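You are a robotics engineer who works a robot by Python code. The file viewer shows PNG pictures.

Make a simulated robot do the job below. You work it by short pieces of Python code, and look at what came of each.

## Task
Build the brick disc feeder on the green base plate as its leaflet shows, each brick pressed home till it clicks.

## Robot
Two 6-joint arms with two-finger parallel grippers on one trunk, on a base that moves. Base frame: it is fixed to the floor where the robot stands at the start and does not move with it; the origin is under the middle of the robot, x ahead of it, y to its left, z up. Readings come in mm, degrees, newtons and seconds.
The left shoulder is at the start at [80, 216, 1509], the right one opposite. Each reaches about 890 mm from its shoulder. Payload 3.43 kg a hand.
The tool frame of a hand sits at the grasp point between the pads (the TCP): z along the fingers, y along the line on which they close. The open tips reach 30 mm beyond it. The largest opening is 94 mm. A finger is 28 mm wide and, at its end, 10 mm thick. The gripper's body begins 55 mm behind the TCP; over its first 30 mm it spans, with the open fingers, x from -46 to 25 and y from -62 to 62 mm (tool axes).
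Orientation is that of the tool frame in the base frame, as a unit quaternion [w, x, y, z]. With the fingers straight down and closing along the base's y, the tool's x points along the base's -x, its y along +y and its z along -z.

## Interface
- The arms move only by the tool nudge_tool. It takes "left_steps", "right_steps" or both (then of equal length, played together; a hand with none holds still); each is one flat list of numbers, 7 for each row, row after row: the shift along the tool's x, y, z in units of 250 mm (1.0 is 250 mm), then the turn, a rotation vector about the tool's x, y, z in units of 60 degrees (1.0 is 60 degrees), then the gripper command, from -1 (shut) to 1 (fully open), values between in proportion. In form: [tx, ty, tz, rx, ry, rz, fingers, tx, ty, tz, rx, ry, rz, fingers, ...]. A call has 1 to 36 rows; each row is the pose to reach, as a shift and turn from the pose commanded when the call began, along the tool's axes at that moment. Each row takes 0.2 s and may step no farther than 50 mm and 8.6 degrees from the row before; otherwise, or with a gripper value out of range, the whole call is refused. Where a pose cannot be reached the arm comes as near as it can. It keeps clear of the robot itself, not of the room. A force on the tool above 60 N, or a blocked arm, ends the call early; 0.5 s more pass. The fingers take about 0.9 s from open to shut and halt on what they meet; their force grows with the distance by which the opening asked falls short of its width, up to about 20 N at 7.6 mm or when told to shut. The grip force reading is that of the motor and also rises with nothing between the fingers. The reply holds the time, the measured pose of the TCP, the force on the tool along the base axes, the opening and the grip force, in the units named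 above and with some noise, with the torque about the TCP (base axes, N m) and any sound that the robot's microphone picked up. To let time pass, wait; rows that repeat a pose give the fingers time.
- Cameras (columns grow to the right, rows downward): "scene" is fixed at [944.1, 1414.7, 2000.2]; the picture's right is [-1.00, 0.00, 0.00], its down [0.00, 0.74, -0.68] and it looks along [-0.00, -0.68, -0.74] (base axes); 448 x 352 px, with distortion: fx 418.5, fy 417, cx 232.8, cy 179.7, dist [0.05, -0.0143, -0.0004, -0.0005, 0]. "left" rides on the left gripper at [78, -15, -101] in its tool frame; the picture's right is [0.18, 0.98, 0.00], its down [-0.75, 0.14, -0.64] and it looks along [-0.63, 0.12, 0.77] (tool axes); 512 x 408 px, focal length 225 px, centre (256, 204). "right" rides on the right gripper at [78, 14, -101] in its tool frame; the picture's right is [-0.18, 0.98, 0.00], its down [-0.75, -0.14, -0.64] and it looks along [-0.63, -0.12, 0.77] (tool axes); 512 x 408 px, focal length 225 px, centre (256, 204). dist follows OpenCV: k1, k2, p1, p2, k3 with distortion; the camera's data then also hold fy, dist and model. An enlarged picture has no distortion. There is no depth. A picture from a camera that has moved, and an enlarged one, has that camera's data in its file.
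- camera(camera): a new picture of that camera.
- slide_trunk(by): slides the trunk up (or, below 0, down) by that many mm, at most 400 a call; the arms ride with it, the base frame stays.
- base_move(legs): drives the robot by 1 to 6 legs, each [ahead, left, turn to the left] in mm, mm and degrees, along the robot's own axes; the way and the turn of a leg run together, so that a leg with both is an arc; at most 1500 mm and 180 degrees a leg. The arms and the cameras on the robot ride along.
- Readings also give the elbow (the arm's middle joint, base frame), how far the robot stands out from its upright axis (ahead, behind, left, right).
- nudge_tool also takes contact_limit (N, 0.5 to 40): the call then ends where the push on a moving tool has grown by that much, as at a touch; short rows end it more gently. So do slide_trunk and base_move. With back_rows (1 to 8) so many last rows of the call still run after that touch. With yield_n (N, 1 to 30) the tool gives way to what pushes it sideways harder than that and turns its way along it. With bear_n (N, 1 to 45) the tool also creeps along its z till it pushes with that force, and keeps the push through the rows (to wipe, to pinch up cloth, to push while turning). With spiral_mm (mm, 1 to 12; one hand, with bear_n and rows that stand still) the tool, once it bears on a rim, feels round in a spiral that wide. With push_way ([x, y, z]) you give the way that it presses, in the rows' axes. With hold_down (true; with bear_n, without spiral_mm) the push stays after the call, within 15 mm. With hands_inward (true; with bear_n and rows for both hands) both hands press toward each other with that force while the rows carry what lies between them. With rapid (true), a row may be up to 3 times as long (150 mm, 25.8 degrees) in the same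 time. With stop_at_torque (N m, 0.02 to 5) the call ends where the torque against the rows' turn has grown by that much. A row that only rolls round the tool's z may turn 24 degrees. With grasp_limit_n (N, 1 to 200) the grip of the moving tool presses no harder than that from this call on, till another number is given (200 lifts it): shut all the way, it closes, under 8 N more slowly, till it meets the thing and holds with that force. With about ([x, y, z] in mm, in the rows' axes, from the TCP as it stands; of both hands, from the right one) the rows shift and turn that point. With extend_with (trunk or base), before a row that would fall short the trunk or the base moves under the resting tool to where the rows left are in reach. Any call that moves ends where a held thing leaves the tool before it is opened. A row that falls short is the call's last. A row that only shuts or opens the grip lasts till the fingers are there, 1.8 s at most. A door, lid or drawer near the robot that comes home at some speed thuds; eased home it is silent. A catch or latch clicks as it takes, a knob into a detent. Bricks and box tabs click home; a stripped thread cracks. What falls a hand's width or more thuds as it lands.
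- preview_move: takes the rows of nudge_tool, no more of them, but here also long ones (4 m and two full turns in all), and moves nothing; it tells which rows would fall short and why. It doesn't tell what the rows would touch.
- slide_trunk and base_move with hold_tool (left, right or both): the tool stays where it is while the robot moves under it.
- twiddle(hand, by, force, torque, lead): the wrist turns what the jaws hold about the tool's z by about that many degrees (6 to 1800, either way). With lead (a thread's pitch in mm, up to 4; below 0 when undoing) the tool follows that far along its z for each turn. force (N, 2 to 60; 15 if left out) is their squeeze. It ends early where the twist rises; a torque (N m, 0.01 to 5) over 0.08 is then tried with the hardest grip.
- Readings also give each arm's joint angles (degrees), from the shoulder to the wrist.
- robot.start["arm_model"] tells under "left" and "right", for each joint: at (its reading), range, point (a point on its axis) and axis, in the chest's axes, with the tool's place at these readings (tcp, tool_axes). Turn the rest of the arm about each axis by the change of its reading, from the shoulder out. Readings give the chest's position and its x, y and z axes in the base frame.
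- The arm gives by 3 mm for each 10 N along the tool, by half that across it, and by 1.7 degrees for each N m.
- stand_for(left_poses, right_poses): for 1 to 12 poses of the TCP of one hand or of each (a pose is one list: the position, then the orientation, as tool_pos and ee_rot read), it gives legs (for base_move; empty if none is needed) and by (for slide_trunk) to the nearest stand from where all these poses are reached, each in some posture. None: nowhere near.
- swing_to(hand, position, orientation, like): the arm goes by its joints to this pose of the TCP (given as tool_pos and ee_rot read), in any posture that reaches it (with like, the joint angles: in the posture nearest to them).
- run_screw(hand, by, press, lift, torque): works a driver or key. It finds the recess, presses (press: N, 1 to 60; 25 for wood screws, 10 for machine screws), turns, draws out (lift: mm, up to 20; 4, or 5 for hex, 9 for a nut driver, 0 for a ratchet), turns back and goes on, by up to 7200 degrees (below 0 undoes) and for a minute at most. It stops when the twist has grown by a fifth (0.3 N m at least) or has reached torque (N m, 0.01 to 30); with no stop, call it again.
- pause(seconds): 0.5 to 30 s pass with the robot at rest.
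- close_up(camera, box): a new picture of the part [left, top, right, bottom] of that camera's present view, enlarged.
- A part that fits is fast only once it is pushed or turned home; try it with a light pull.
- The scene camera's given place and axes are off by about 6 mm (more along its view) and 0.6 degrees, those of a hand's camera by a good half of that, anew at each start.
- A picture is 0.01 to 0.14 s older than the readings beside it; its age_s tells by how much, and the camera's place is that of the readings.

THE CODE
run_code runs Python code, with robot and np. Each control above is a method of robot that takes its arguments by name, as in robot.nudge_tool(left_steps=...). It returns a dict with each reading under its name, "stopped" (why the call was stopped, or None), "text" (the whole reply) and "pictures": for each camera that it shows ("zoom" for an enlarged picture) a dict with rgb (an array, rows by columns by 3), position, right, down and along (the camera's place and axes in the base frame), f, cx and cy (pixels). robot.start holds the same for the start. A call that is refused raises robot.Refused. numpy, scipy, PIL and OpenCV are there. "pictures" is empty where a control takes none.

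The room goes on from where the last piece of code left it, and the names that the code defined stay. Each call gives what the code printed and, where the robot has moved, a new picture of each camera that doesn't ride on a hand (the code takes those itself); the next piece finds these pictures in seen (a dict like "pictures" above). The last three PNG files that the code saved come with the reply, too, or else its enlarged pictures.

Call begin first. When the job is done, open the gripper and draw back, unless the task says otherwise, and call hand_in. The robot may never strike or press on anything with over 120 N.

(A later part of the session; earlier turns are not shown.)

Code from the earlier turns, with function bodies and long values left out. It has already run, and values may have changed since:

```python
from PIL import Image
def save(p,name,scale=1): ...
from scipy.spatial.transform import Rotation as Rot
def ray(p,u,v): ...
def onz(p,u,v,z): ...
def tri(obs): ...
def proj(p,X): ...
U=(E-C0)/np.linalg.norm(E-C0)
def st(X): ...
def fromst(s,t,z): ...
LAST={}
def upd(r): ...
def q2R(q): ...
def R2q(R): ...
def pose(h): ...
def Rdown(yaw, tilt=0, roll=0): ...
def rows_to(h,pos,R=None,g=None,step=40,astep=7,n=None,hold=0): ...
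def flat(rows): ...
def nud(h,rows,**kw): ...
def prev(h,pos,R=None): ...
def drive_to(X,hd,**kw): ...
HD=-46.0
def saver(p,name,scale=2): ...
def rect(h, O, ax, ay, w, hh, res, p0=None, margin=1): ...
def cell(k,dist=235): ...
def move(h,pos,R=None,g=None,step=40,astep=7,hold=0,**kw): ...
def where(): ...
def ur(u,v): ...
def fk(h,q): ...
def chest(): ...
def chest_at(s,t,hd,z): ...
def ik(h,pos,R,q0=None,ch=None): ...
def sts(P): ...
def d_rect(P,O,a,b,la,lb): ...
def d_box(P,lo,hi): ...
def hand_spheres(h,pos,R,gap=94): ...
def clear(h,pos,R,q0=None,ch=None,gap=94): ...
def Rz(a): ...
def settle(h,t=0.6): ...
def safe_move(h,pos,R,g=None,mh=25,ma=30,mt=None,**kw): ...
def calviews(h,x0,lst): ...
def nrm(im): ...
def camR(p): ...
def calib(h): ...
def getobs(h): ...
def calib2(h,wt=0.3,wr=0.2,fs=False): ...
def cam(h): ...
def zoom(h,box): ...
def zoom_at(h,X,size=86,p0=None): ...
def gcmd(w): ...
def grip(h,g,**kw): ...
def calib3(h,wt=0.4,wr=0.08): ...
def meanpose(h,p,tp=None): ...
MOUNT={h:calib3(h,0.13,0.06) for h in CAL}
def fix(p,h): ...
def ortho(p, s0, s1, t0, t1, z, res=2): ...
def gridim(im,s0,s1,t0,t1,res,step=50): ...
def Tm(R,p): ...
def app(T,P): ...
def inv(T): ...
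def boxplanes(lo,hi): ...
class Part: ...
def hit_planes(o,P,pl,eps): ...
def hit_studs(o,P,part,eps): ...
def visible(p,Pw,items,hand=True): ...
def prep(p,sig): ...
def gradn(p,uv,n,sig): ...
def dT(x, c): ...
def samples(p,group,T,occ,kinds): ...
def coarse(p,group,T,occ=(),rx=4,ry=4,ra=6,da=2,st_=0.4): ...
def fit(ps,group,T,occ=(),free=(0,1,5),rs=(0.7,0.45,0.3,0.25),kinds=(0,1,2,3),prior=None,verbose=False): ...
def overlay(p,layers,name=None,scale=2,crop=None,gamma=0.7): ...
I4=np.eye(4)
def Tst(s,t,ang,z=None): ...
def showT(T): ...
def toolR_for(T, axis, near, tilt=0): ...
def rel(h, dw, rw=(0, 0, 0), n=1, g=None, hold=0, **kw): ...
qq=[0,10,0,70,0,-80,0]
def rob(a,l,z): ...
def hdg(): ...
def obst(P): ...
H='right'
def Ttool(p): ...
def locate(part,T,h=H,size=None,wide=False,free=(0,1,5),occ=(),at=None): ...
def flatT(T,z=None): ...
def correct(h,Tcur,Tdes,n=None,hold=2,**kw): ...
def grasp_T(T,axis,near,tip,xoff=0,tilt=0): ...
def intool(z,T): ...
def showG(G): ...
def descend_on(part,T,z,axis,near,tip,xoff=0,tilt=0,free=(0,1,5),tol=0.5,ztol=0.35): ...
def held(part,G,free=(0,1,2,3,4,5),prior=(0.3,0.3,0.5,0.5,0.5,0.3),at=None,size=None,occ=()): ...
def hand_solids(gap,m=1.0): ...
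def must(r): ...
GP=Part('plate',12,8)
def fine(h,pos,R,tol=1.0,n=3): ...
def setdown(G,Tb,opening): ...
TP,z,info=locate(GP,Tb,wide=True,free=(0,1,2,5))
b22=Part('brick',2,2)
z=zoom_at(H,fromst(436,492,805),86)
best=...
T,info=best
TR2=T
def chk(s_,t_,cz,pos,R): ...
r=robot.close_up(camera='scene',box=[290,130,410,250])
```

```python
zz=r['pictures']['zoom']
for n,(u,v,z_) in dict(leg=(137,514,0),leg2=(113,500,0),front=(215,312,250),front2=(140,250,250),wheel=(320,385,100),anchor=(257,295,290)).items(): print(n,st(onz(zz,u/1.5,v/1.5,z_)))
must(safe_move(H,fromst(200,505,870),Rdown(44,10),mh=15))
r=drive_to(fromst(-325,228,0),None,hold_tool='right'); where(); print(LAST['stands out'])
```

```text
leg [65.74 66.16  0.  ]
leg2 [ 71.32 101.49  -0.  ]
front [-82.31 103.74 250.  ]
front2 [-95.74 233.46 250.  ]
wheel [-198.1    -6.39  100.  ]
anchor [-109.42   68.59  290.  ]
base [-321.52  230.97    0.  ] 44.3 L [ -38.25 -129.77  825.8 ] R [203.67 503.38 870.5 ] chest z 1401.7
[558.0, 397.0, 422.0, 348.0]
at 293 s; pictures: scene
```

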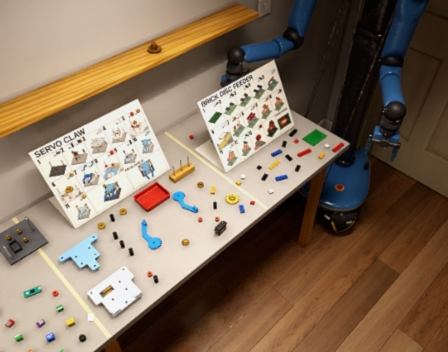

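```python
must(safe_move('left',rob(260,520,870),Rdown(hdg()+50,0)))
r=drive_to(fromst(-296,233,0),None,hold_tool='right'); where()
r=upd(robot.slide_trunk(by=-100,hold_tool='right')); print(r['stopped']); 
must(safe_move(H,fromst(335,500,865),Rdown(34,10),mh=15))
r=upd(robot.slide_trunk(by=-90,hold_tool='right')); print(r['stopped']); where()
must(safe_move(H,fromst(390,495,862),Rdown(24,8),mh=15))
r=upd(robot.slide_trunk(by=-25,hold_tool='right')); print(r['stopped']); where(); settle(H)
print(clear(H,fromst(442,489,858),Rdown(24,0)),clear(H,fromst(442,489,832),Rdown(24,0)))
T,z,info=locate(b22,flatT(TR2),wide=True); print(showT(T),info); overlay(z,[([(b22,T)],(0,255,0))],'a.png',scale=1)
```

```text
base [-298.03  231.82    0.  ] 44.6 L [ -41.1  -288.84  869.7 ] R [202.83 503.96 871.3 ] chest z 1401.1
None
None
base [-297.89  231.82    0.  ] 44.6 L [ -40.4  -289.42  679.4 ] R [333.33 497.3  864.4 ] chest z 1210.6
None
base [-297.89  231.82    0.  ] 44.6 L [ -39.47 -288.94  655.8 ] R [389.68 496.36 864.8 ] chest z 1186.4
{'err': np.float64(0.0), 'q': array([  4.,  63.,   0.,  36.,  -0., -98.,  16.]), 'hand': {'leaf': 65, 'strut': 50, 'leaf2': 122, 'pins': 76, 'shelf': 62, 'wall': 55, 'table': 28}, 'arm': {'leaf': 42, 'strut': 110, 'leaf2': 133, 'pins': 169, 'shelf': 31, 'wall': 71, 'table': 198}} {'err': np.float64(0.0), 'q': array([  4.,  63.,   0.,  31.,  -0., -94.,  16.]), 'hand': {'leaf': 69, 'strut': 44, 'leaf2': 122, 'pins': 68, 'shelf': 88, 'wall': 55, 'table': 2}, 'arm': {'leaf': 42, 'strut': 110, 'leaf2': 130, 'pins': 149, 'shelf': 31, 'wall': 71, 'table': 182}}
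[445.79 488.95 800.3   67.84   0.     0.  ] {'n': 100, 'inl': 0.76, 'med': 0.047, 'd': array([ 0.  , -0.01,  0.  ,  0.  ,  0.  , -0.  ])}
at 304 s; pictures: scene, a.png
```

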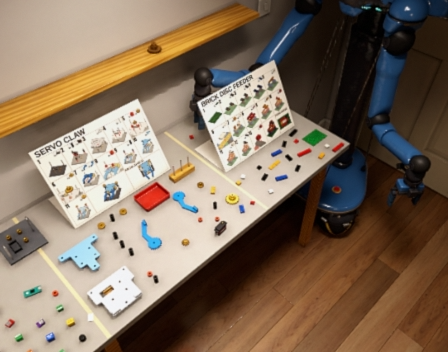

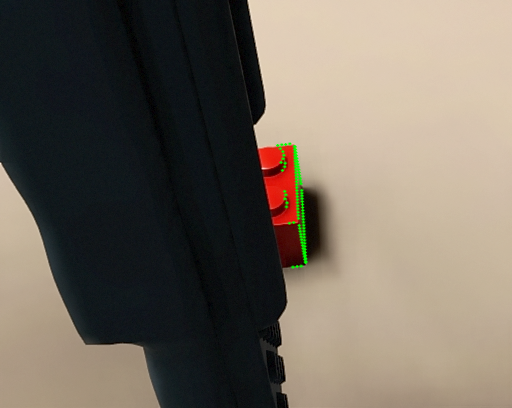

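```python
D=grasp_T(T,'x',24,28,0,5)
must(safe_move(H,D[:3,3],D[:3,:3],mh=15,ma=25,step=20)); settle(H)
T,z,info=locate(b22,T,wide=True); print(showT(T),info)
T,z=descend_on(b22,T,z,'x',24,3,tilt=5,tol=1,ztol=0.7)
G=intool(z,T)
r=grip(H,-1); print(r['right_finger_gap'],r['right_grasp_force'],r['right_force'])
r=rel(H,[0,0,25],n=3,hold=2); print(r['right_mean force'],r['right_finger_gap'])
G,z,info=held(b22,G); print(showG(G),info,LAST['right_finger_gap']); overlay(z,[([(b22,Ttool(z)@G)],(0,255,0))],'a.png')
```

```text
[445.36 489.82 800.3   67.72   0.     0.  ] {'n': 316, 'inl': 0.69, 'med': 0.055, 'd': array([ 0.  ,  0.  ,  0.  ,  0.  ,  0.  , -0.01])}
12 [ 2.38  1.1  45.08 90.23 -0.05 -4.93] 0.86 [-0.02, -0.04, -0.07]
2.5 [ 1.05  1.19 34.43 89.5   0.07 -5.37] 0.62 [-0.22, -0.03, 0.03]
0 [ 0.13 -0.14 33.72 90.33 -0.03 -4.92] 0.68 [0.29, -0.18, 0.12]
0 [ 0.09 -0.34 33.37 89.97 -0.   -4.88] 0.75 [-0.31, 0.38, -0.17]
15.2 20.4 [0.0, 0.4, 0.8]
[0.06, 0.14, -0.04] 15.1
[-0.69 -0.63 34.54 89.91 -0.76 -4.93] {'n': 121, 'inl': 1.02, 'med': 0.017, 'd': array([ 0.03,  0.02, -0.02, -0.  , -0.13, -0.06])} 15.1
at 311 s; pictures: scene, a.png
```

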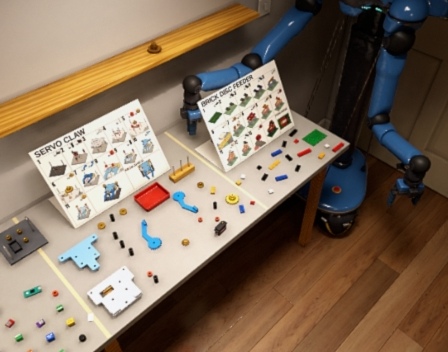

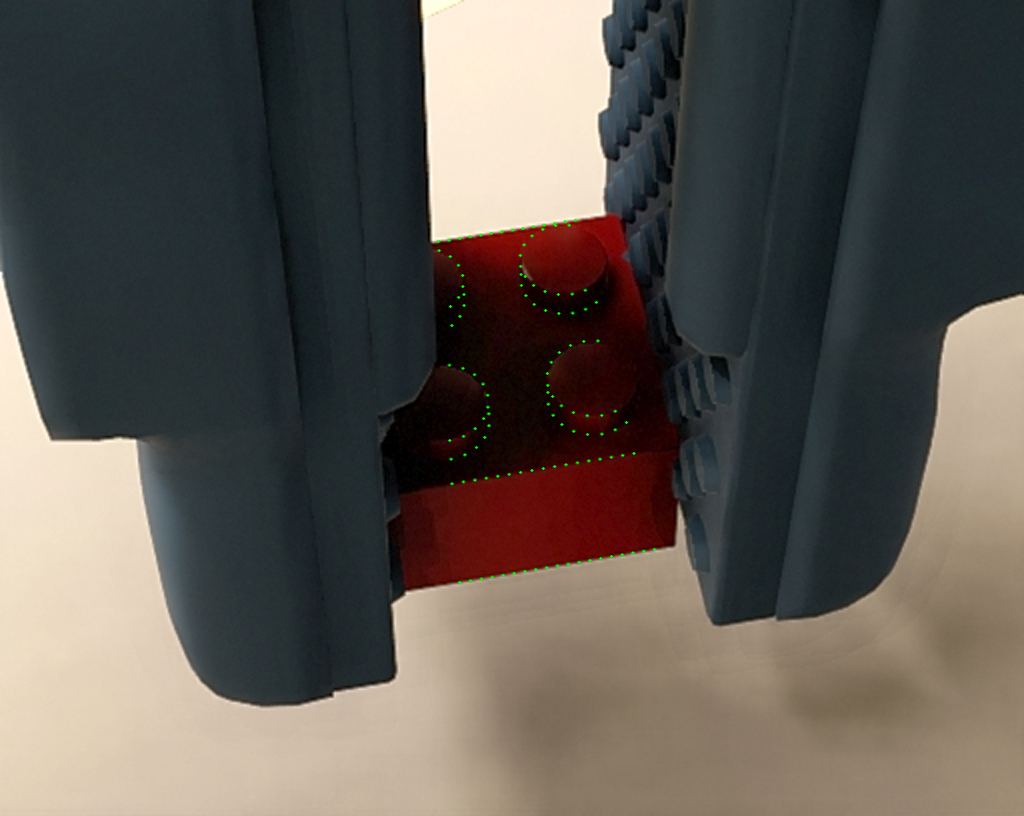

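```python
must(safe_move(H,fromst(390,496,863),Rdown(24,8),mh=15,ma=25))
r=upd(robot.slide_trunk(by=25,hold_tool='right')); print(r['stopped'])
must(safe_move(H,fromst(335,500,865),Rdown(34,10),mh=15))
r=upd(robot.slide_trunk(by=90,hold_tool='right')); print(r['stopped']); 
must(safe_move(H,fromst(200,505,870),Rdown(44,10),mh=15))
r=upd(robot.slide_trunk(by=110,hold_tool='right')); print(r['stopped']); 
r=drive_to(fromst(-385,190,0),None,hold_tool='right'); where()
must(safe_move(H,fromst(-45,480,870),Rdown(44,5),mh=15))
must(safe_move(H,fromst(-40,200,870),Rdown(44,5),mh=15))
cands=[Tst(15,195,a) for a in(0,90,180,270)]; Tb=min(cands,key=lambda t:(t@inv(G))[:3,0]@U)
setdown(G,Tb,24)
TR2,z,info=locate(b22,Tb,wide=True); print(showT(TR2),info); where()
```

```text
None
None
None
base [-384.46  191.79    0.  ] 44.5 L [-126.17 -332.01  879.2 ] R [200.99 504.13 871.  ] chest z 1411.6
STOPPED: stopped in row 14 (right hand): the force on the tool changed by as much as was asked; the commanded pose now lies on the row's line, as far along as the tool got
down [0.04, -0.38, 1.01] [-0.46  0.28 -2.06]
[ 12.71 194.38 800.3   90.02   0.     0.  ] {'n': 316, 'inl': 0.66, 'med': 0.065, 'd': array([-0.,  0.,  0.,  0.,  0., -0.])}
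base [-384.46  191.79    0.  ] 44.5 L [-125.89 -332.02  879.7 ] R [ 10.5  194.61 866.6 ] chest z 1410.6
at 337 s; pictures: scene, 517_zoom.png
```

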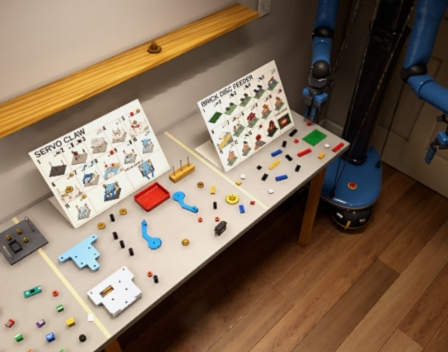

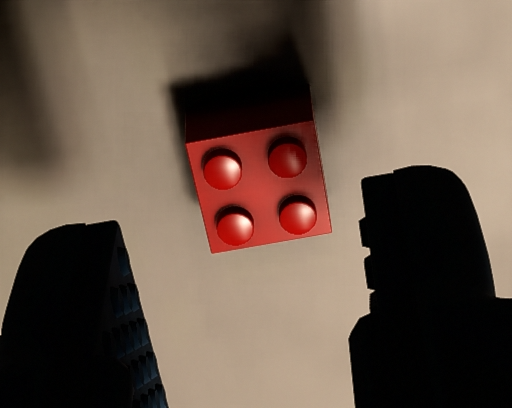

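```python
must(safe_move(H,fromst(-50,230,900),Rdown(44,0),g=gcmd(36),mh=15))
must(safe_move(H,rob(305,-216,880),Rdown(hdg(),0),mh=15))
r=upd(robot.slide_trunk(by=30)); where()
drive_to(fromst(-370,-430,0),HD); where()
drive_to(fromst(380,-410,0),HD); where(); print(LAST['stands out'])
```

```text
base [-384.46  191.79    0.  ] 44.5 L [-125.75 -331.88  908.8 ] R [-75.59 405.98 910.8 ] chest z 1440.0
base [-368.63 -423.78    0.  ] -46.9 L [ 151.14 -157.57  911.2 ] R [-586.1 -123.9  910.5] chest z 1439.4
base [ 366.05 -414.89    0.  ] -46.9 L [ 881.88 -144.01  909.1 ] R [ 142.59 -110.1   911.4 ] chest z 1439.8
[352.0, 392.0, 574.0, 349.0]
at 354 s; pictures: scene
```

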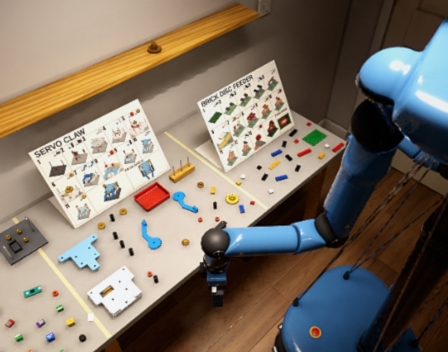

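```python
b24=Part('brick',4,2); b26=Part('brick',6,2); p28=Part('plate',8,2); t23=Part('tile',3,2); s23=Part('slope',3,2); s22=Part('slope',2,2)
def over(pos,R,zmin=885,g=None):
    # travel: up first, then across, then down
    p,Rc=pose(H)
    if p[2]<zmin-3 and np.linalg.norm((pos-p)[:2])>15: must(safe_move(H,np.r_[p[:2],zmin],Rc,mh=15,mt=0))
    zt=max(pose(H)[0][2],pos[2],zmin if np.linalg.norm((pos-p)[:2])>15 else 0)
    a0=np.degrees(np.arctan2(-Rc[1,0],-Rc[0,0])); a1=np.degrees(np.arctan2(-R[1,0],-R[0,0]))
    a0=(a0-hdg()+180)%360-180; a1=(a1-hdg()+180)%360-180
    if abs(a1-a0)>150: must(safe_move(H,np.r_[(p[:2]+pos[:2])/2,zt],Rdown(hdg()+(a0+a1)/2),g=g,mh=15))
    must(safe_move(H,np.r_[pos[:2],zt],R,g=g,mh=15))
    if zt-pos[2]>2: must(safe_move(H,pos,R,mh=15,mt=0,step=25))
    settle(H,0.6)
def pick(part,T,axis,near,tip,xoff=0,margin=14,zmin=885,name='pick.png',free=(0,1,5),ztol=0.4):
    w=2*(part.b if axis=='y' else part.a)
    D=grasp_T(T,axis,near,32,xoff); over(D[:3,3],D[:3,:3],zmin,g=gcmd(min(94,w+margin+10)))
    T,z,info=locate(part,T,wide=True); print('found',showT(T),info['inl'])
    if info['inl']<0.3: overlay(z,[([(part,T)],(0,255,0))],name); raise Exception('poor fit')
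    grip(H,gcmd(w+margin))
    T,z=descend_on(part,T,z,axis,near,tip,xoff,free=free,tol=0.7,ztol=ztol)
    G=intool(z,T); G0=G.copy()
    r=grip(H,-1); print('gap',r['right_finger_gap'],r['right_grasp_force'],r['right_force'])
    r=rel(H,[0,0,30],n=3,hold=2)
    G[1,3]=-0.3
    G,z,info=held(part,G,prior=(0.3,0.3,2,0.8,0.8,0.3)); print('held',showG(G),info['inl'],LAST['right_finger_gap']); overlay(z,[([(part,Ttool(z)@G)],(0,255,0))],name)
    return G
G=pick(b24,Tst(262,52,20),'y',HD-70,3.5,free=(0,1,2,5))
```

```text
found [263.7   51.38 800.3   20.93   0.     0.  ] 0.61
12 [  -0.5     0.25   46.68 -179.8    -0.15   -0.3 ] 0.82 [-0.06, -0.03, -0.1]
2.5 [   0.05   -1.25   36.79 -179.84    0.2     0.08] 0.81 [0.16, -0.23, -0.36]
0 [   0.63   -0.02   33.6  -179.78    0.15    0.15] 0.82 [-0.23, -0.19, -0.32]
gap 14.8 19.9 [-0.2, 0.0, 0.8]
held [  -0.3    -0.32   33.39 -179.93   -0.03    0.09] 0.79 14.7
at 363 s; pictures: scene, pick.png
```

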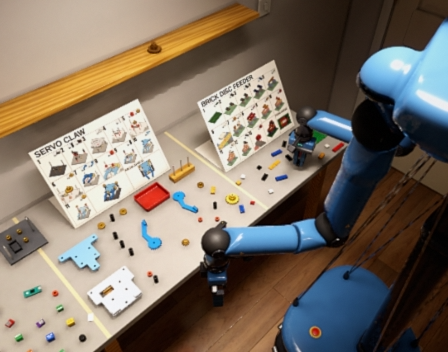

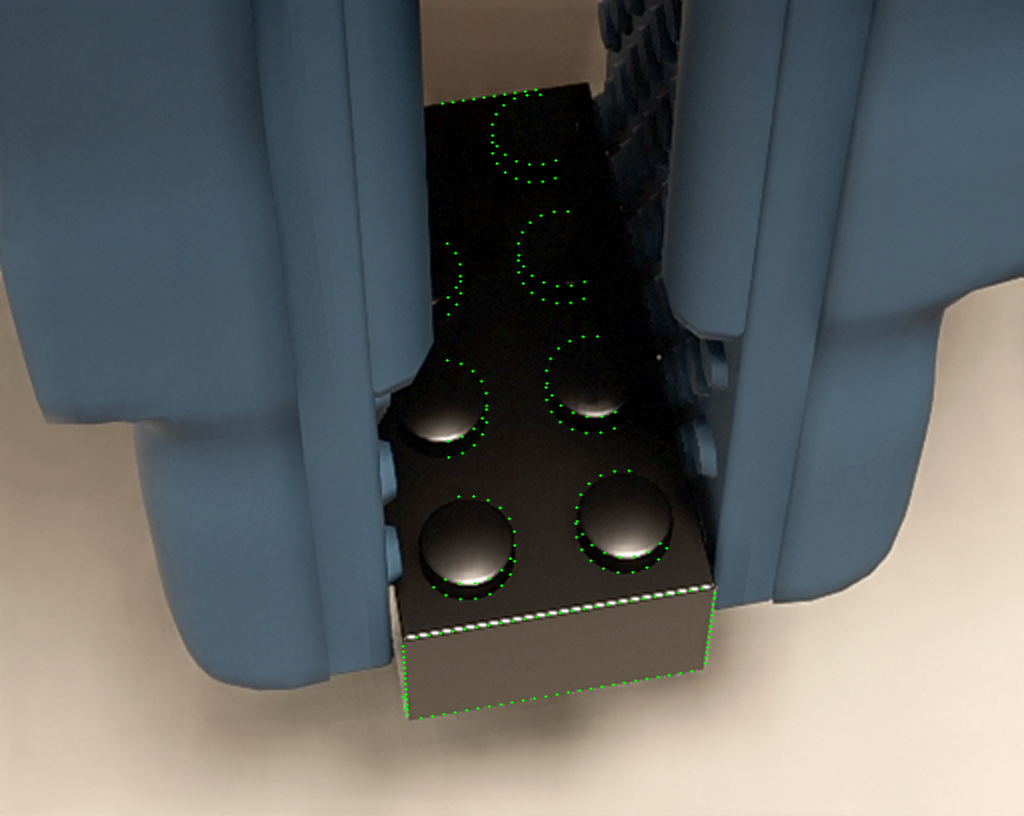

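```python
ASM=[(GP,I4)]
def slot(ic,jc,z,rot=0): return Tm(Rz(rot),[(ic-6)*8,(jc-4)*8,3.2+z])
def best_sym(Tl,G,near,rots=(0,180)):
    def hd_(t):
        R=(TP@t@inv(G))[:3,:3]; return abs((np.degrees(np.arctan2(-R[1,0],-R[0,0]))-near+180)%360-180)
    return min([Tl@Tm(Rz(a),[0,0,0]) for a in rots],key=hd_)
def see(part,G,Tl,size=150,free=(0,1,2,3,4,5),wide=False,at=None,name=None,fit_held=False):
    # fits the build (and the held part) in one picture; gives the held part's pose relative to its slot
    global TP
    p0=cam(H); X=app(TP@Tl,[0,0,0]) if at is None else at
    z=zoom_at(H,X+p0['toolR']@[6,0,0],size,p0); occ=[(part,Ttool(z)@G)] if part is not None else []
    T=coarse(z,ASM,TP,occ,rx=3.2,ry=3.2,ra=3 if wide else 0.6,da=0.6)
    T,info=fit(z,ASM,T,occ,free=[f for f in free if f not in(3,4)]); T,info=fit(z,ASM,T,occ,free=free,rs=(0.35,0.28,0.25))
    z['TP']=T; TP=flatT(T,T[2,3])
    if part is None: 
        if name: overlay(z,[([(a,T@b) for a,b in ASM],(255,0,255))],name)
        return None,z,info
    if fit_held:
        Th,i2=fit(z,[(part,I4)],Ttool(z)@G,[(a,T@b) for a,b in ASM],free=range(6),prior=(0.3,0.3,1,0.8,0.8,0.3)); G=intool(z,Th); info['held']=i2['inl']
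    z['G']=G
    E=inv(T@Tl)@Ttool(z)@G
    if name: overlay(z,[([(a,T@b) for a,b in ASM],(255,0,255)),([(part,Ttool(z)@G)],(0,255,255))],name)
    return E,z,info
def showE(E): return np.r_[E[:3,3],np.degrees(Rot.from_matrix(E[:3,:3]).as_rotvec())].round(2)
Tl=best_sym(slot(3,4,0,90),G,HD)
D=TP@Tl@inv(G); over(D[:3,3]+[0,0,14],D[:3,:3])
E,z,info=see(b24,G,Tl,wide=True,name='a.png'); print(showE(E),info, showT(z['TP']))
def toward(E,z,Tl,up,extra=None,**kw):
    Tdes=z['TP']@Tl@Tm(np.eye(3),[0,0,up])@inv(z['G'])
    return correct(H,Ttool(z),Tdes,**kw)
for i in range(4):
    toward(E,z,Tl,8,hold=3); E,z,info=see(b24,G,Tl); print('corr',showE(E),info['inl'])
for i in range(3):
    settle(H,0.6); E,z,info=see(b24,G,Tl); print('pause',showE(E),info['inl'])
for i in range(3):
    rel(H,[0,0,0],hold=3); E,z,info=see(b24,G,Tl); print('zero',showE(E),info['inl'])
for i in range(6):
    rel(H,[0,0,3 if i%2==0 else -3],n=3,hold=3); E,z,info=see(b24,G,Tl); print('updown',showE(E),info['inl'])
```

```text
[ 2.2   2.36 12.66  0.23 -0.09  0.04] {'n': 1577, 'inl': 0.68, 'med': 0.065, 'd': array([ 0.03,  0.05, -0.1 ,  0.05, -0.31, -0.08])} [ 63.14 122.83 800.13  -0.32  -0.31   0.05]
corr [-0.89 -0.72  8.62 -0.02  0.28  0.07] 0.71
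corr [-0.57 -0.63  8.08  0.01  0.2   0.08] 0.69
corr [ 0.24  0.87  7.58 -0.04 -0.28 -0.27] 0.69
corr [-0.34  0.18  8.69 -0.07 -0.26  0.22] 0.7
pause [-0.27  0.19  8.67 -0.06 -0.31  0.22] 0.7
pause [-0.27  0.18  8.69 -0.03 -0.26  0.22] 0.72
pause [-0.31  0.19  8.71  0.02 -0.26  0.23] 0.71
zero [-0.28  0.19  8.68 -0.05 -0.29  0.22] 0.7
zero [-0.27  0.19  8.68 -0.07 -0.28  0.21] 0.7
zero [-0.28  0.19  8.69 -0.03 -0.31  0.23] 0.71
updown [ 0.66 -0.21 11.01  0.09 -0.34  0.26] 0.68
updown [ 0.42 -2.07  7.85  0.05 -0.3   0.27] 0.7
updown [-0.12 -1.22 10.31 -0.04 -0.29  0.24] 0.7
updown [ 0.25 -0.16  7.42  0.04 -0.25  0.26] 0.7
updown [ 0.52 -0.16 11.15  0.12 -0.31  0.27] 0.69
updown [ 0.82 -0.02  7.33  0.09 -0.26  0.26] 0.72
at 384 s; pictures: scene, a.png
```

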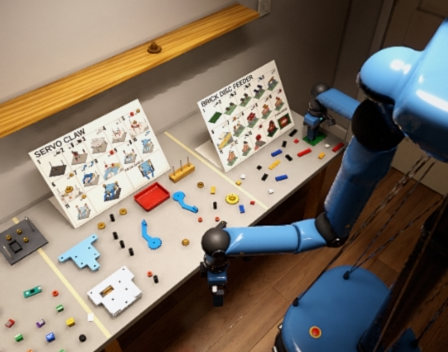

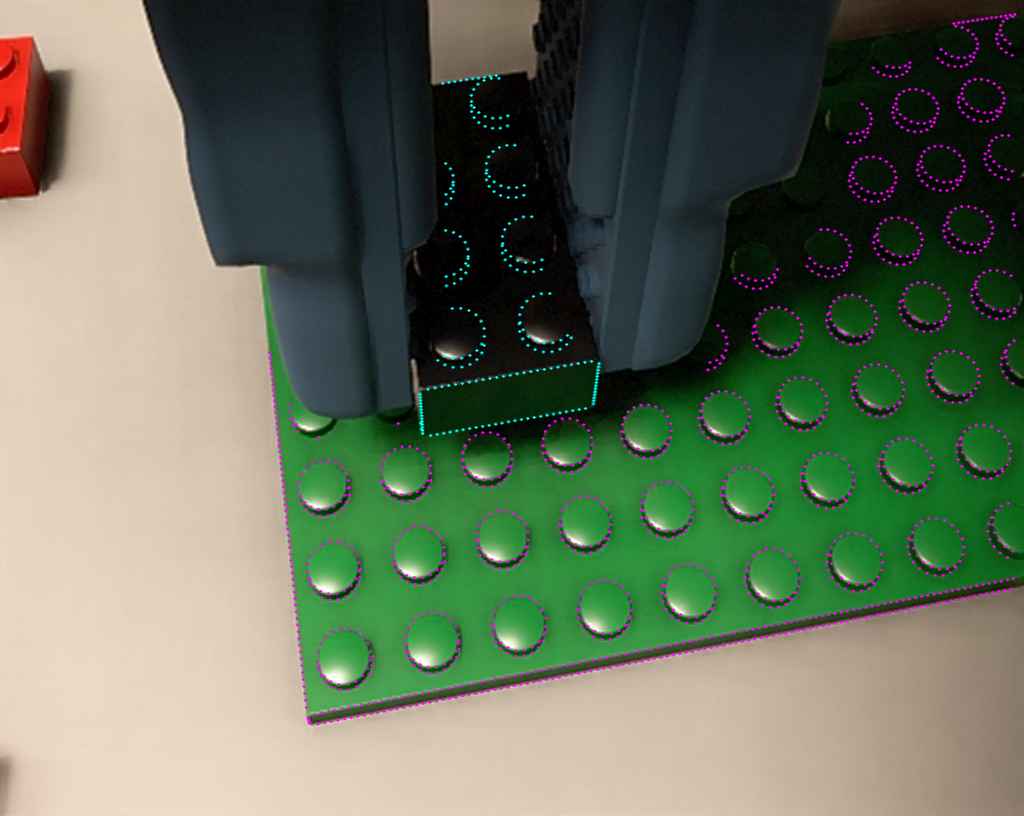

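```python
Rt=(TP@Tl)[:3,:3]
def t_(d,lab,**kw):
    global E,z
    E0=E; rel(H,Rt@np.array(d,float),**kw); E,z,info=see(b24,G,Tl); print(lab,d,'->',(E[:3,3]-E0[:3,3]).round(2),showE(E)[:3],LAST['right_tool_pos'])
for i in range(6): t_([0,0,-0.15],'tiny',hold=3)
for i in range(5): t_([-0.2,0,0],'tiny',hold=3)
for i in range(4): t_([0,0,2 if i%2==0 else -2],'slow',n=20,hold=3)
for i in range(4): t_([0,0,2 if i%2==0 else -2],'cl',n=4,hold=2,contact_limit=5)
for i in range(4): t_([0,0,2 if i%2==0 else -2],'fast',n=1)
```

```text
tiny [0, 0, -0.15] -> [-0.7  -0.67  0.6 ] [ 0.12 -0.69  7.93] [590.8, 68.2, 845.0]
tiny [0, 0, -0.15] -> [-0.49 -0.68 -0.35] [-0.36 -1.37  7.58] [589.2, 69.2, 844.0]
tiny [0, 0, -0.15] -> [ 0.91  0.77 -0.26] [ 0.55 -0.6   7.31] [590.2, 68.4, 844.4]
tiny [0, 0, -0.15] -> [-0.11  0.01 -0.08] [ 0.44 -0.58  7.23] [590.2, 68.5, 844.3]
tiny [0, 0, -0.15] -> [ 0.04 -0.    0.04] [ 0.48 -0.58  7.27] [590.2, 68.5, 844.3]
tiny [0, 0, -0.15] -> [-1.3  -0.   -0.34] [-0.81 -0.59  6.94] [589.8, 69.5, 844.1]
tiny [-0.2, 0, 0] -> [ 0.93  0.77 -0.21] [0.12 0.18 6.73] [591.0, 69.6, 843.8]
tiny [-0.2, 0, 0] -> [-0.12  0.01 -0.07] [0.   0.19 6.65] [590.9, 69.7, 843.7]
tiny [-0.2, 0, 0] -> [-0.55 -0.69 -0.32] [-0.55 -0.5   6.34] [589.6, 69.9, 844.1]
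tiny [-0.2, 0, 0] -> [ 0.05 -0.    0.  ] [-0.5  -0.51  6.34] [589.7, 69.9, 844.1]
tiny [-0.2, 0, 0] -> [-0.72  0.79  0.65] [-1.22  0.28  6.99] [590.7, 70.3, 843.8]
slow [0, 0, 2] -> [-0.05  0.08  2.04] [-1.27  0.37  9.03] [591.0, 70.6, 845.4]
slow [0, 0, -2] -> [ 0.78 -0.33 -1.9 ] [-0.49  0.03  7.13] [591.0, 70.1, 844.2]
slow [0, 0, 2] -> [-0.22 -0.12  2.18] [-0.71 -0.08  9.3 ] [591.3, 69.9, 845.5]
slow [0, 0, -2] -> [ 0.25  0.26 -2.27] [-0.46  0.18  7.04] [590.9, 69.9, 843.4]
cl [0, 0, 2] -> [-1.24  0.47  1.94] [-1.7   0.65  8.98] [590.7, 70.7, 845.9]
cl [0, 0, -2] -> [ 1.01 -0.3  -1.89] [-0.69  0.35  7.09] [590.7, 69.9, 842.6]
cl [0, 0, 2] -> [0.08 0.02 1.16] [-0.6   0.37  8.24] [590.6, 71.0, 844.0]
cl [0, 0, -2] -> [-0.51 -0.81 -0.72] [-1.11 -0.45  7.52] [589.6, 70.0, 844.1]
fast [0, 0, 2] -> [ 0.32 -0.01  1.97] [-0.79 -0.45  9.49] [590.2, 70.8, 846.6]
fast [0, 0, -2] -> [-0.91 -0.62 -2.86] [-1.7  -1.07  6.63] [589.5, 70.4, 844.2]
fast [0, 0, 2] -> [ 0.45 -0.01  2.23] [-1.25 -1.08  8.86] [589.7, 69.6, 844.7]
fast [0, 0, -2] -> [ 0.06  0.11 -1.63] [-1.19 -0.97  7.23] [589.1, 70.3, 844.2]
at 420 s; pictures: scene, 663_zoom.png, 666_zoom.png, 669_zoom.png
```

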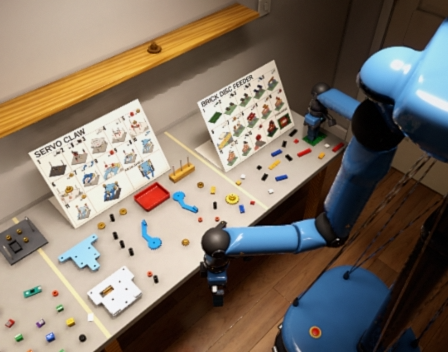

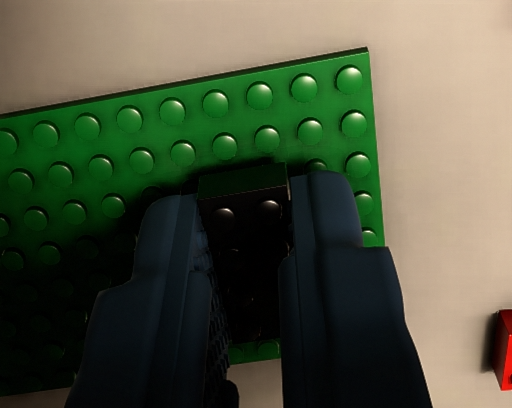

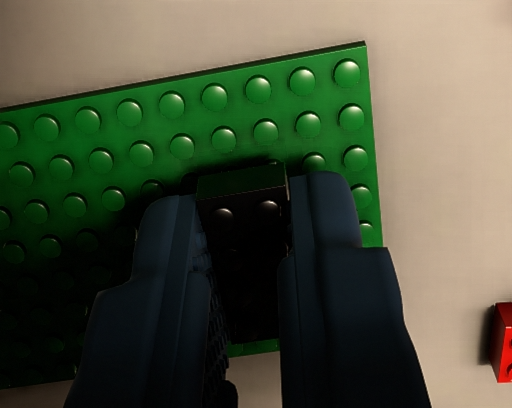

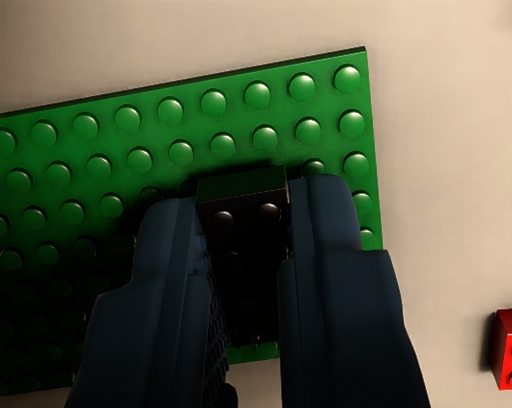

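```python
for by in (3,-3,3,-3,0.5,-0.5,-1,1,5,-5):
    E0=E; r=upd(robot.slide_trunk(by=by)); settle(H,0.5); E,z,info=see(b24,G,Tl); print(by,'->',(E[:3,3]-E0[:3,3]).round(2),showE(E),LAST['right_joint angles'],LAST['chest position'][2])
for by in (3,-3,3,-3):
    E0=E; r=upd(robot.slide_trunk(by=by,contact_limit=10)); settle(H,0.5); E,z,info=see(b24,G,Tl); print('cl',by,'->',(E[:3,3]-E0[:3,3]).round(2),showE(E),LAST['right_joint angles'],LAST['chest position'][2])
Image.fromarray(np.zeros((8,8,3),np.uint8)).save('x.png')
```

```text
3 -> [-0.01 -0.34  3.13] [-1.21 -1.31 10.36 -0.01 -0.25  0.23] [6.4, 17.4, 0.0, 69.7, -0.5, -86.8, -7.2] 1439.7
-3 -> [ 0.21  0.08 -3.24] [-1.   -1.23  7.12 -0.02 -0.28  0.24] [6.4, 17.6, 0.0, 68.9, -0.5, -86.2, -7.2] 1439.7
3 -> [0.1  0.04 3.06] [-0.9  -1.2  10.18 -0.04 -0.26  0.23] [6.4, 17.5, 0.0, 69.6, -0.5, -86.8, -7.2] 1439.7
-3 -> [-0.07 -0.32 -3.35] [-0.97 -1.51  6.83  0.02 -0.29  0.26] [6.4, 17.6, 0.0, 68.8, -0.5, -86.1, -7.2] 1439.7
0.5 -> [0.19 0.05 0.62] [-0.79 -1.46  7.45 -0.04 -0.27  0.23] [6.4, 17.6, 0.0, 68.9, -0.5, -86.2, -7.2] 1439.7
-0.5 -> [-0.01 -0.01  0.04] [-0.79 -1.47  7.49  0.01 -0.29  0.25] [6.4, 17.6, 0.0, 68.9, -0.5, -86.2, -7.2] 1439.7
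-1 -> [-0.62  0.76 -1.37] [-1.42 -0.71  6.12 -0.02 -0.27  0.24] [6.3, 17.5, 0.0, 68.8, -0.5, -86.0, -7.1] 1439.7
1 -> [-0.09 -0.33  1.34] [-1.51 -1.05  7.46  0.01 -0.26  0.24] [6.4, 17.5, 0.0, 69.1, -0.5, -86.3, -7.2] 1439.7
5 -> [0.32 0.03 5.13] [-1.19 -1.02 12.59 -0.09 -0.27  0.2 ] [6.4, 17.5, 0.0, 69.3, -0.5, -86.5, -7.1] 1444.5
-5 -> [ 0.04  0.1  -5.31] [-1.15 -0.92  7.29 -0.04 -0.25  0.22] [6.4, 17.6, 0.0, 68.8, -0.5, -86.1, -7.1] 1439.6
cl 3 -> [-0.41 -0.57  2.86] [-1.56 -1.48 10.14 -0.05 -0.24  0.24] [6.4, 17.4, 0.0, 69.5, -0.5, -86.7, -7.2] 1439.6
cl -3 -> [ 0.34  0.13 -3.06] [-1.22 -1.35  7.08 -0.01 -0.26  0.24] [6.4, 17.6, 0.0, 68.7, -0.5, -86.0, -7.2] 1439.6
cl 3 -> [0.36 0.04 3.22] [-0.86 -1.31 10.3   0.01 -0.26  0.25] [6.4, 17.5, 0.0, 69.4, -0.5, -86.6, -7.2] 1439.6
cl -3 -> [-0.4  -0.12 -3.22] [-1.25 -1.44  7.08 -0.01 -0.22  0.24] [6.4, 17.6, 0.0, 68.8, -0.5, -86.0, -7.2] 1439.6
at 437 s; pictures: scene, x.png
```

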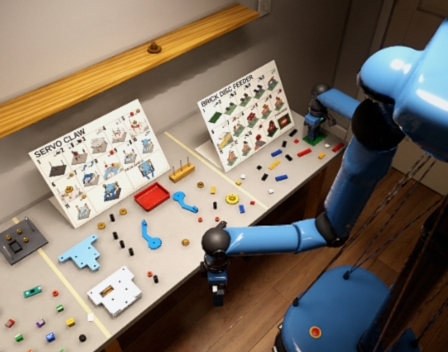

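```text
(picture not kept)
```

```python
def align(part,G,Tl,up,tol=0.3,nmin=3,nmax=12,size=150,rtol=0.45,**kw):
    E,z,info=see(part,G,Tl,size,**kw); k=0; log=[]
    while True:
        e=showE(E); log.append(e[:3].tolist())
        if k>=nmin and np.hypot(e[0],e[1])<tol and abs(e[2]-up)<0.6 and np.abs(e[3:]).max()<rtol: break
        if k>=nmax: print('align: no luck'); break
        gain=1.0 if (k==0 or np.hypot(e[0],e[1])>1.8) else max(0.3,1/(k+1))
        Tc=Ttool(z); Td=z['TP']@Tl@Tm(np.eye(3),[0,0,up])@inv(z['G'])
        # turn about the held part, shift the part's middle
        pc=app(Tc,z['G'][:3,3]); pd=app(Td,z['G'][:3,3]); rv=Rot.from_matrix(Td[:3,:3]@Tc[:3,:3].T).as_rotvec()*(1 if k==0 else 0.6)
        d=(pd-pc)*[gain,gain,max(gain,0.5)]+(Rot.from_rotvec(rv).as_matrix()-np.eye(3))@(Tc[:3,3]-pc)
        r=rel(H,d,np.degrees(rv),n=int(max(1,np.ceil(np.linalg.norm(d)/3))),hold=3); k+=1
        if np.linalg.norm(r[H+'_mean force'])>2.5: print('align: touching',r[H+'_mean force'])
        E,z,info=see(part,G,Tl,size,**kw)
    print('aligned after',k,showE(E),info['inl']); return E,z
E,z=align(b24,G,Tl,3.2)
r=rel(H,[0,0,-4.5],n=15,contact_limit=3); r2=settle(H,0.5)
E,z,info=see(b24,G,Tl,name='a.png',fit_held=True); print(showE(E),info,r2['right_mean force'],showG(z['G']))
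print([l for l in r['text'].split('\n') if not l.startswith(('left','right_','chest','trunk','stands','robot'))])
```

```text
aligned after 11 [-0.06 -0.22  3.7   0.07 -0.06  0.21] 0.71
STOPPED: stopped in row 10 (right hand): the force on the tool changed by as much as was asked; the commanded pose now lies on the row's line, as far along as the tool got
[-1.62 -1.29  3.33 -2.41  1.59 -0.78] {'n': 1201, 'inl': 0.71, 'med': 0.063, 'd': array([ 0.04,  0.07, -0.08,  0.17, -0.39, -0.12]), 'held': 0.74} [-0.07, 0.14, 0.52] [  1.27  -0.53  31.19 179.02   1.47  -2.35]
['time_s: 449.3', "right joints allow a turn about the tool's z of: [170.0, -160.0]", "stopped in row 10 (right hand): the force on the tool changed by as much as was asked; the commanded pose now lies on the row's line, as far along as the tool got"]
at 450 s; pictures: scene, a.png
```

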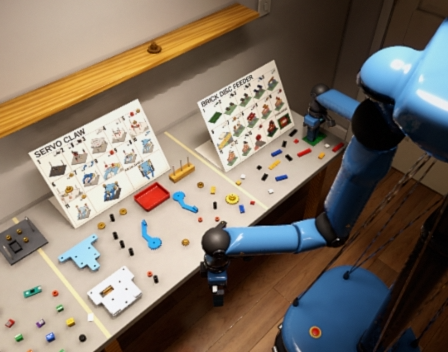

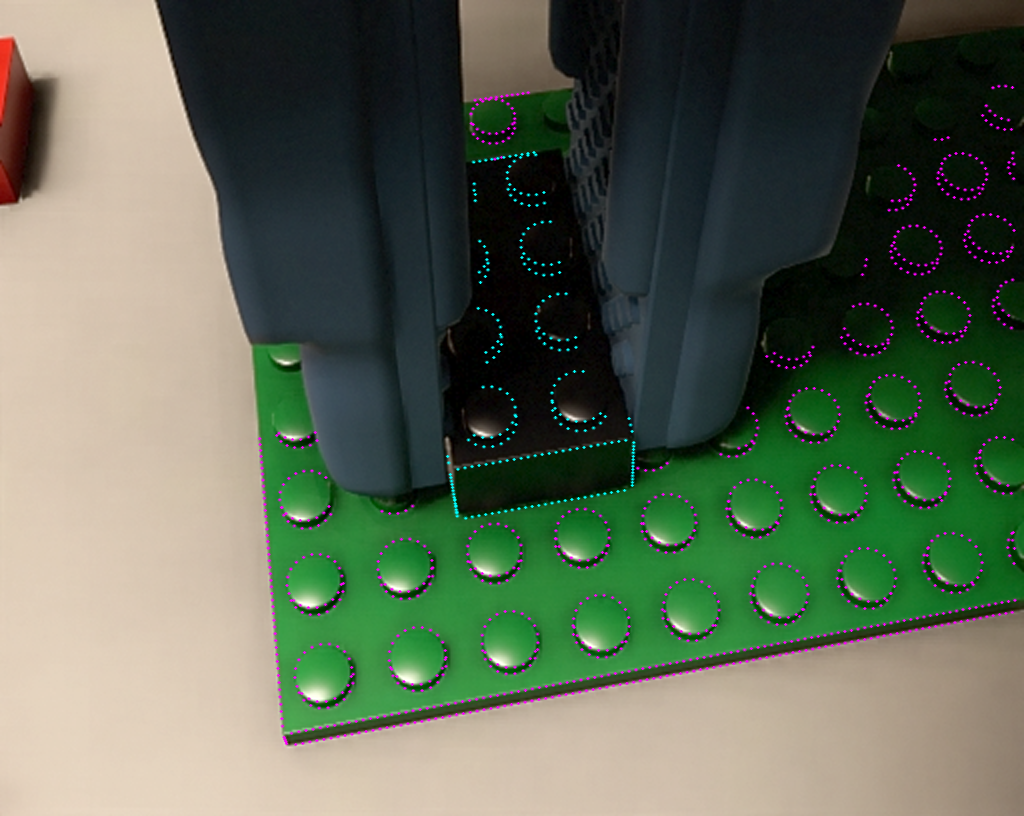

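```python
E,z,info=see(b24,G,Tl); print(showE(E),info)
G2,z2,info=held(b24,G,prior=(0.3,0.3,4,3,3,2)); print(showG(G2),showG(G),info)
overlay(z2,[([(GP,z['TP'])],(255,0,255)),([(b24,Ttool(z2)@G)],(0,255,255))],'a.png',gamma=0.5)
```

```text
[-0.07 -1.09  1.14  0.03  0.14  0.24] {'n': 1211, 'inl': 0.73, 'med': 0.061, 'd': array([ 0.05,  0.09, -0.1 ,  0.23, -0.41, -0.14])}
[  1.41   0.06  30.97 179.7    1.79   0.21] [  -0.3    -0.32   33.39 -179.93   -0.03    0.09] {'n': 230, 'inl': 0.9, 'med': 0.04, 'd': array([-0.02,  0.01,  0.03,  0.04,  0.02, -0.01])}
at 450 s; pictures: a.png
```

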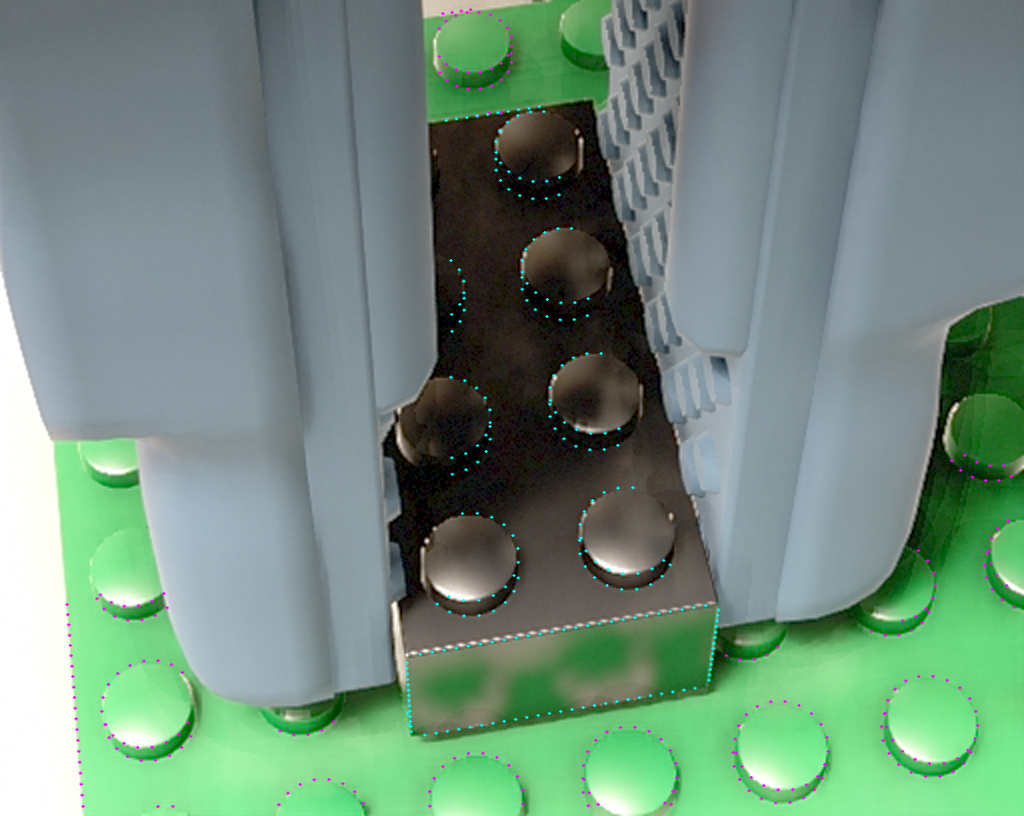

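```python
def fit(ps,group,T,occ=(),free=(0,1,5),rs=(0.7,0.45,0.3,0.25),kinds=(0,1,2,3),prior=None,verbose=False):
    # prior: 1/sd for each of the six own-axis changes
    if isinstance(ps,dict): ps=[ps]
    free=list(free); tot=np.zeros(6)
    for r in rs:
        data=[]
        for p in ps:
            P,uv,n,K=samples(p,group,T,occ,kinds)
            if len(P)==0: continue
            sc=p['f']/((app(T,P)-p['position'])@p['along']).mean(); rp=max(1.6,r*sc); o=np.arange(-np.ceil(rp)-1,np.ceil(rp)+1.01,0.5)
            g=gradn(p,uv[:,None]+o[None,:,None]*n[:,None],n[:,None],1.0)
            pk=np.zeros_like(g,bool); pk[:,1:-1]=(g[:,1:-1]>=g[:,:-2])&(g[:,1:-1]>g[:,2:]); pk&=(np.abs(o)<=rp)[None]
            s=g*pk*np.exp(-0.5*(o/rp)**2)[None]; j=np.clip(s.argmax(1),1,len(o)-2); i=np.arange(len(P)); ok=s[i,j]>0.06
            a,b,c=g[i,j-1],g[i,j],g[i,j+1]; off=o[j]+0.5*np.clip(0.5*(a-c)/(a-2*b+c-1e-9),-1,1)
            w=np.sqrt(np.minimum(b,0.6)/0.6)
            data.append((p,P[ok],(uv+off[:,None]*n)[ok],n[ok],w[ok]/sc,K[ok],len(P)))
        def res(x):
            y=np.zeros(6); y[free]=x; Tt=T@dT(y,np.zeros(3))
            return np.concatenate([((proj(p,app(Tt,P))-m)*n).sum(1)*w for p,P,m,n,w,K,_ in data])
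        x=np.zeros(len(free)); r0=res(x); J=np.stack([(res(np.eye(len(free))[k]*0.01)-r0)/0.01 for k in range(len(free))],1)
        pw=np.zeros(len(free)) if prior is None else np.array(prior,float)[free]**2
        for it in range(8):
            e=r0+J@x; W=1/(1+(e/0.07)**2)/0.25**2   # edges err together, so each counts as 0.25 mm
            x=np.linalg.solve(J.T@(J*W[:,None])+np.diag(pw+1e-6),-J.T@(W*r0)-pw*tot[free])
        e=res(x); y=np.zeros(6); y[free]=x; T=T@dT(y,np.zeros(3)); tot+=y
    nt=sum(d[6] for d in data); info=dict(n=nt,inl=round(float((np.abs(e)<0.1).sum()/max(1,nt)),2),med=round(float(np.median(np.abs(e))),3))
    return T,info
def held(part,G,prior=(0.5,1,5,2,2,2),size=None,occ=(),slip=False):
    # prior in tool axes; slip: the part may have slid along z, not along x
    p0=cam(H); T=Ttool(p0)@G
    if size is None:
        cs=app(T,np.array([[sx*part.a,sy*part.b,z] for sx in(-1,1) for sy in(-1,1) for z in(0,part.h)])); uv=proj(p0,cs)
        size=max(86,np.ptp(uv[:,0])+14,(np.ptp(uv[:,1])+14)*512/408)
    z=zoom_at(H,app(T,[0,0,part.h/2]),size,p0); g=[(part,I4)]; T=Ttool(z)@G
    if slip: prior=(8,1,0.3,1.5,1.5,2)
    pr=np.array(prior,float)
    if abs(G[0,0])<0.5: pr=pr[[1,0,2,4,3,5]]
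    Tc=coarse(z,g,T,occ,rx=1.6,ry=1.6,ra=1,da=0.5,st_=0.2)
    if slip:
        d=intool(z,Tc)[:3,3]-G[:3,3]; v=G[:3,3]-MOUNT[H][1]; d=d-v*d[0]/v[0]; Tc=Ttool(z)@Tm(G[:3,:3],G[:3,3]+d)
    T,info=fit(z,g,Tc,occ,free=range(6),prior=pr,rs=(0.6,0.45,0.3,0.3,0.25,0.25))
    return intool(z,T),z,info
G2,z2,info=held(b24,G,slip=True); print(showG(G2),info)
G3,z2,info=held(b24,G); print(showG(G3),info)
E,z,info=see(b24,G2,Tl); print(showE(E),info)
for i in range(3):
    r=rel(H,(z['TP']@Tl)[:3,:3]@np.array([-E[0,3],-E[1,3],0])*0.8,n=2,hold=3)
    E,z,info=see(b24,G2,Tl); print(showE(E),r['right_mean force'],showT(z['TP']))
    if np.hypot(E[0,3],E[1,3])<0.3: break
Image.fromarray(np.zeros((8,8,3),np.uint8)).save('x.png')
```

```text
[  -0.28   -0.32   33.37 -179.99    0.05   -0.09] {'n': 224, 'inl': 0.84, 'med': 0.034}
[  -0.27   -0.31   33.36 -179.98    0.06   -0.04] {'n': 224, 'inl': 0.83, 'med': 0.031}
[-0.09 -1.09  1.17 -0.14  0.19  0.18] {'n': 1211, 'inl': 0.72, 'med': 0.064}
[-0.28 -0.81  1.16 -0.16  0.07  0.12] [-0.16, -0.07, 0.92] [ 63.3  122.46 800.27  -0.27  -0.34   0.05]
[-0.31 -0.8   1.21 -0.11  0.07  0.14] [-0.29, -0.53, 0.67] [ 63.32 122.45 800.24  -0.29  -0.39   0.05]
[-0.34 -0.76  1.25 -0.09  0.08  0.09] [-0.22, -0.34, 0.99] [ 64.9  122.43 799.91  -0.23  -0.43   0.08]
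at 453 s; pictures: scene, x.png
```

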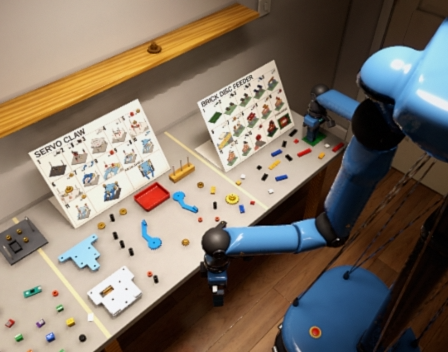

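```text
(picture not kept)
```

```python
def extra(r): return [l for l in r['text'].split('\n') if not l.startswith(('left','right_','right joints','chest','trunk','stands','robot','time_s'))]
r=nud(H,[[0,0,0,0,0,0,-1]]*6,bear_n=12); print(extra(r),r['right_force'],r.get('right_mean force'),r.keys())
G2,z2,info=held(b24,G,slip=True); print(showG(G2),info)
E,z,info=see(b24,G2,Tl,name='a.png'); print(showE(E),info,showT(z['TP']))
```

```text
[] [-3.6, 1.6, 11.2] [-2.36, 1.36, 10.46] dict_keys(['stopped', 'text', 'time_s', 'left_tool_pos', 'left_ee_rot', 'left_force', 'left_mean force', 'left_wrist_torque', 'left_finger_gap', 'left_grasp_force', 'left_joint angles', 'left_elbow', 'right_tool_pos', 'right_ee_rot', 'right_force', 'right_mean force', 'right_wrist_torque', 'right_finger_gap', 'right_grasp_force', 'right_joint angles', 'right_elbow', "right joints allow a turn about the tool's z of", 'trunk travel left (down, up)', 'robot x, y, heading', 'stands out', 'chest position', 'chest axes', 'pictures'])
[ -0.28  -0.33  33.34 179.97   0.05   0.03] {'n': 224, 'inl': 0.87, 'med': 0.035}
[-0.32 -0.79  1.13  0.03  0.09  0.06] {'n': 1210, 'inl': 0.72, 'med': 0.062} [ 64.89 122.83 799.97  -0.23  -0.41   0.18]
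at 455 s; pictures: scene, a.png
```

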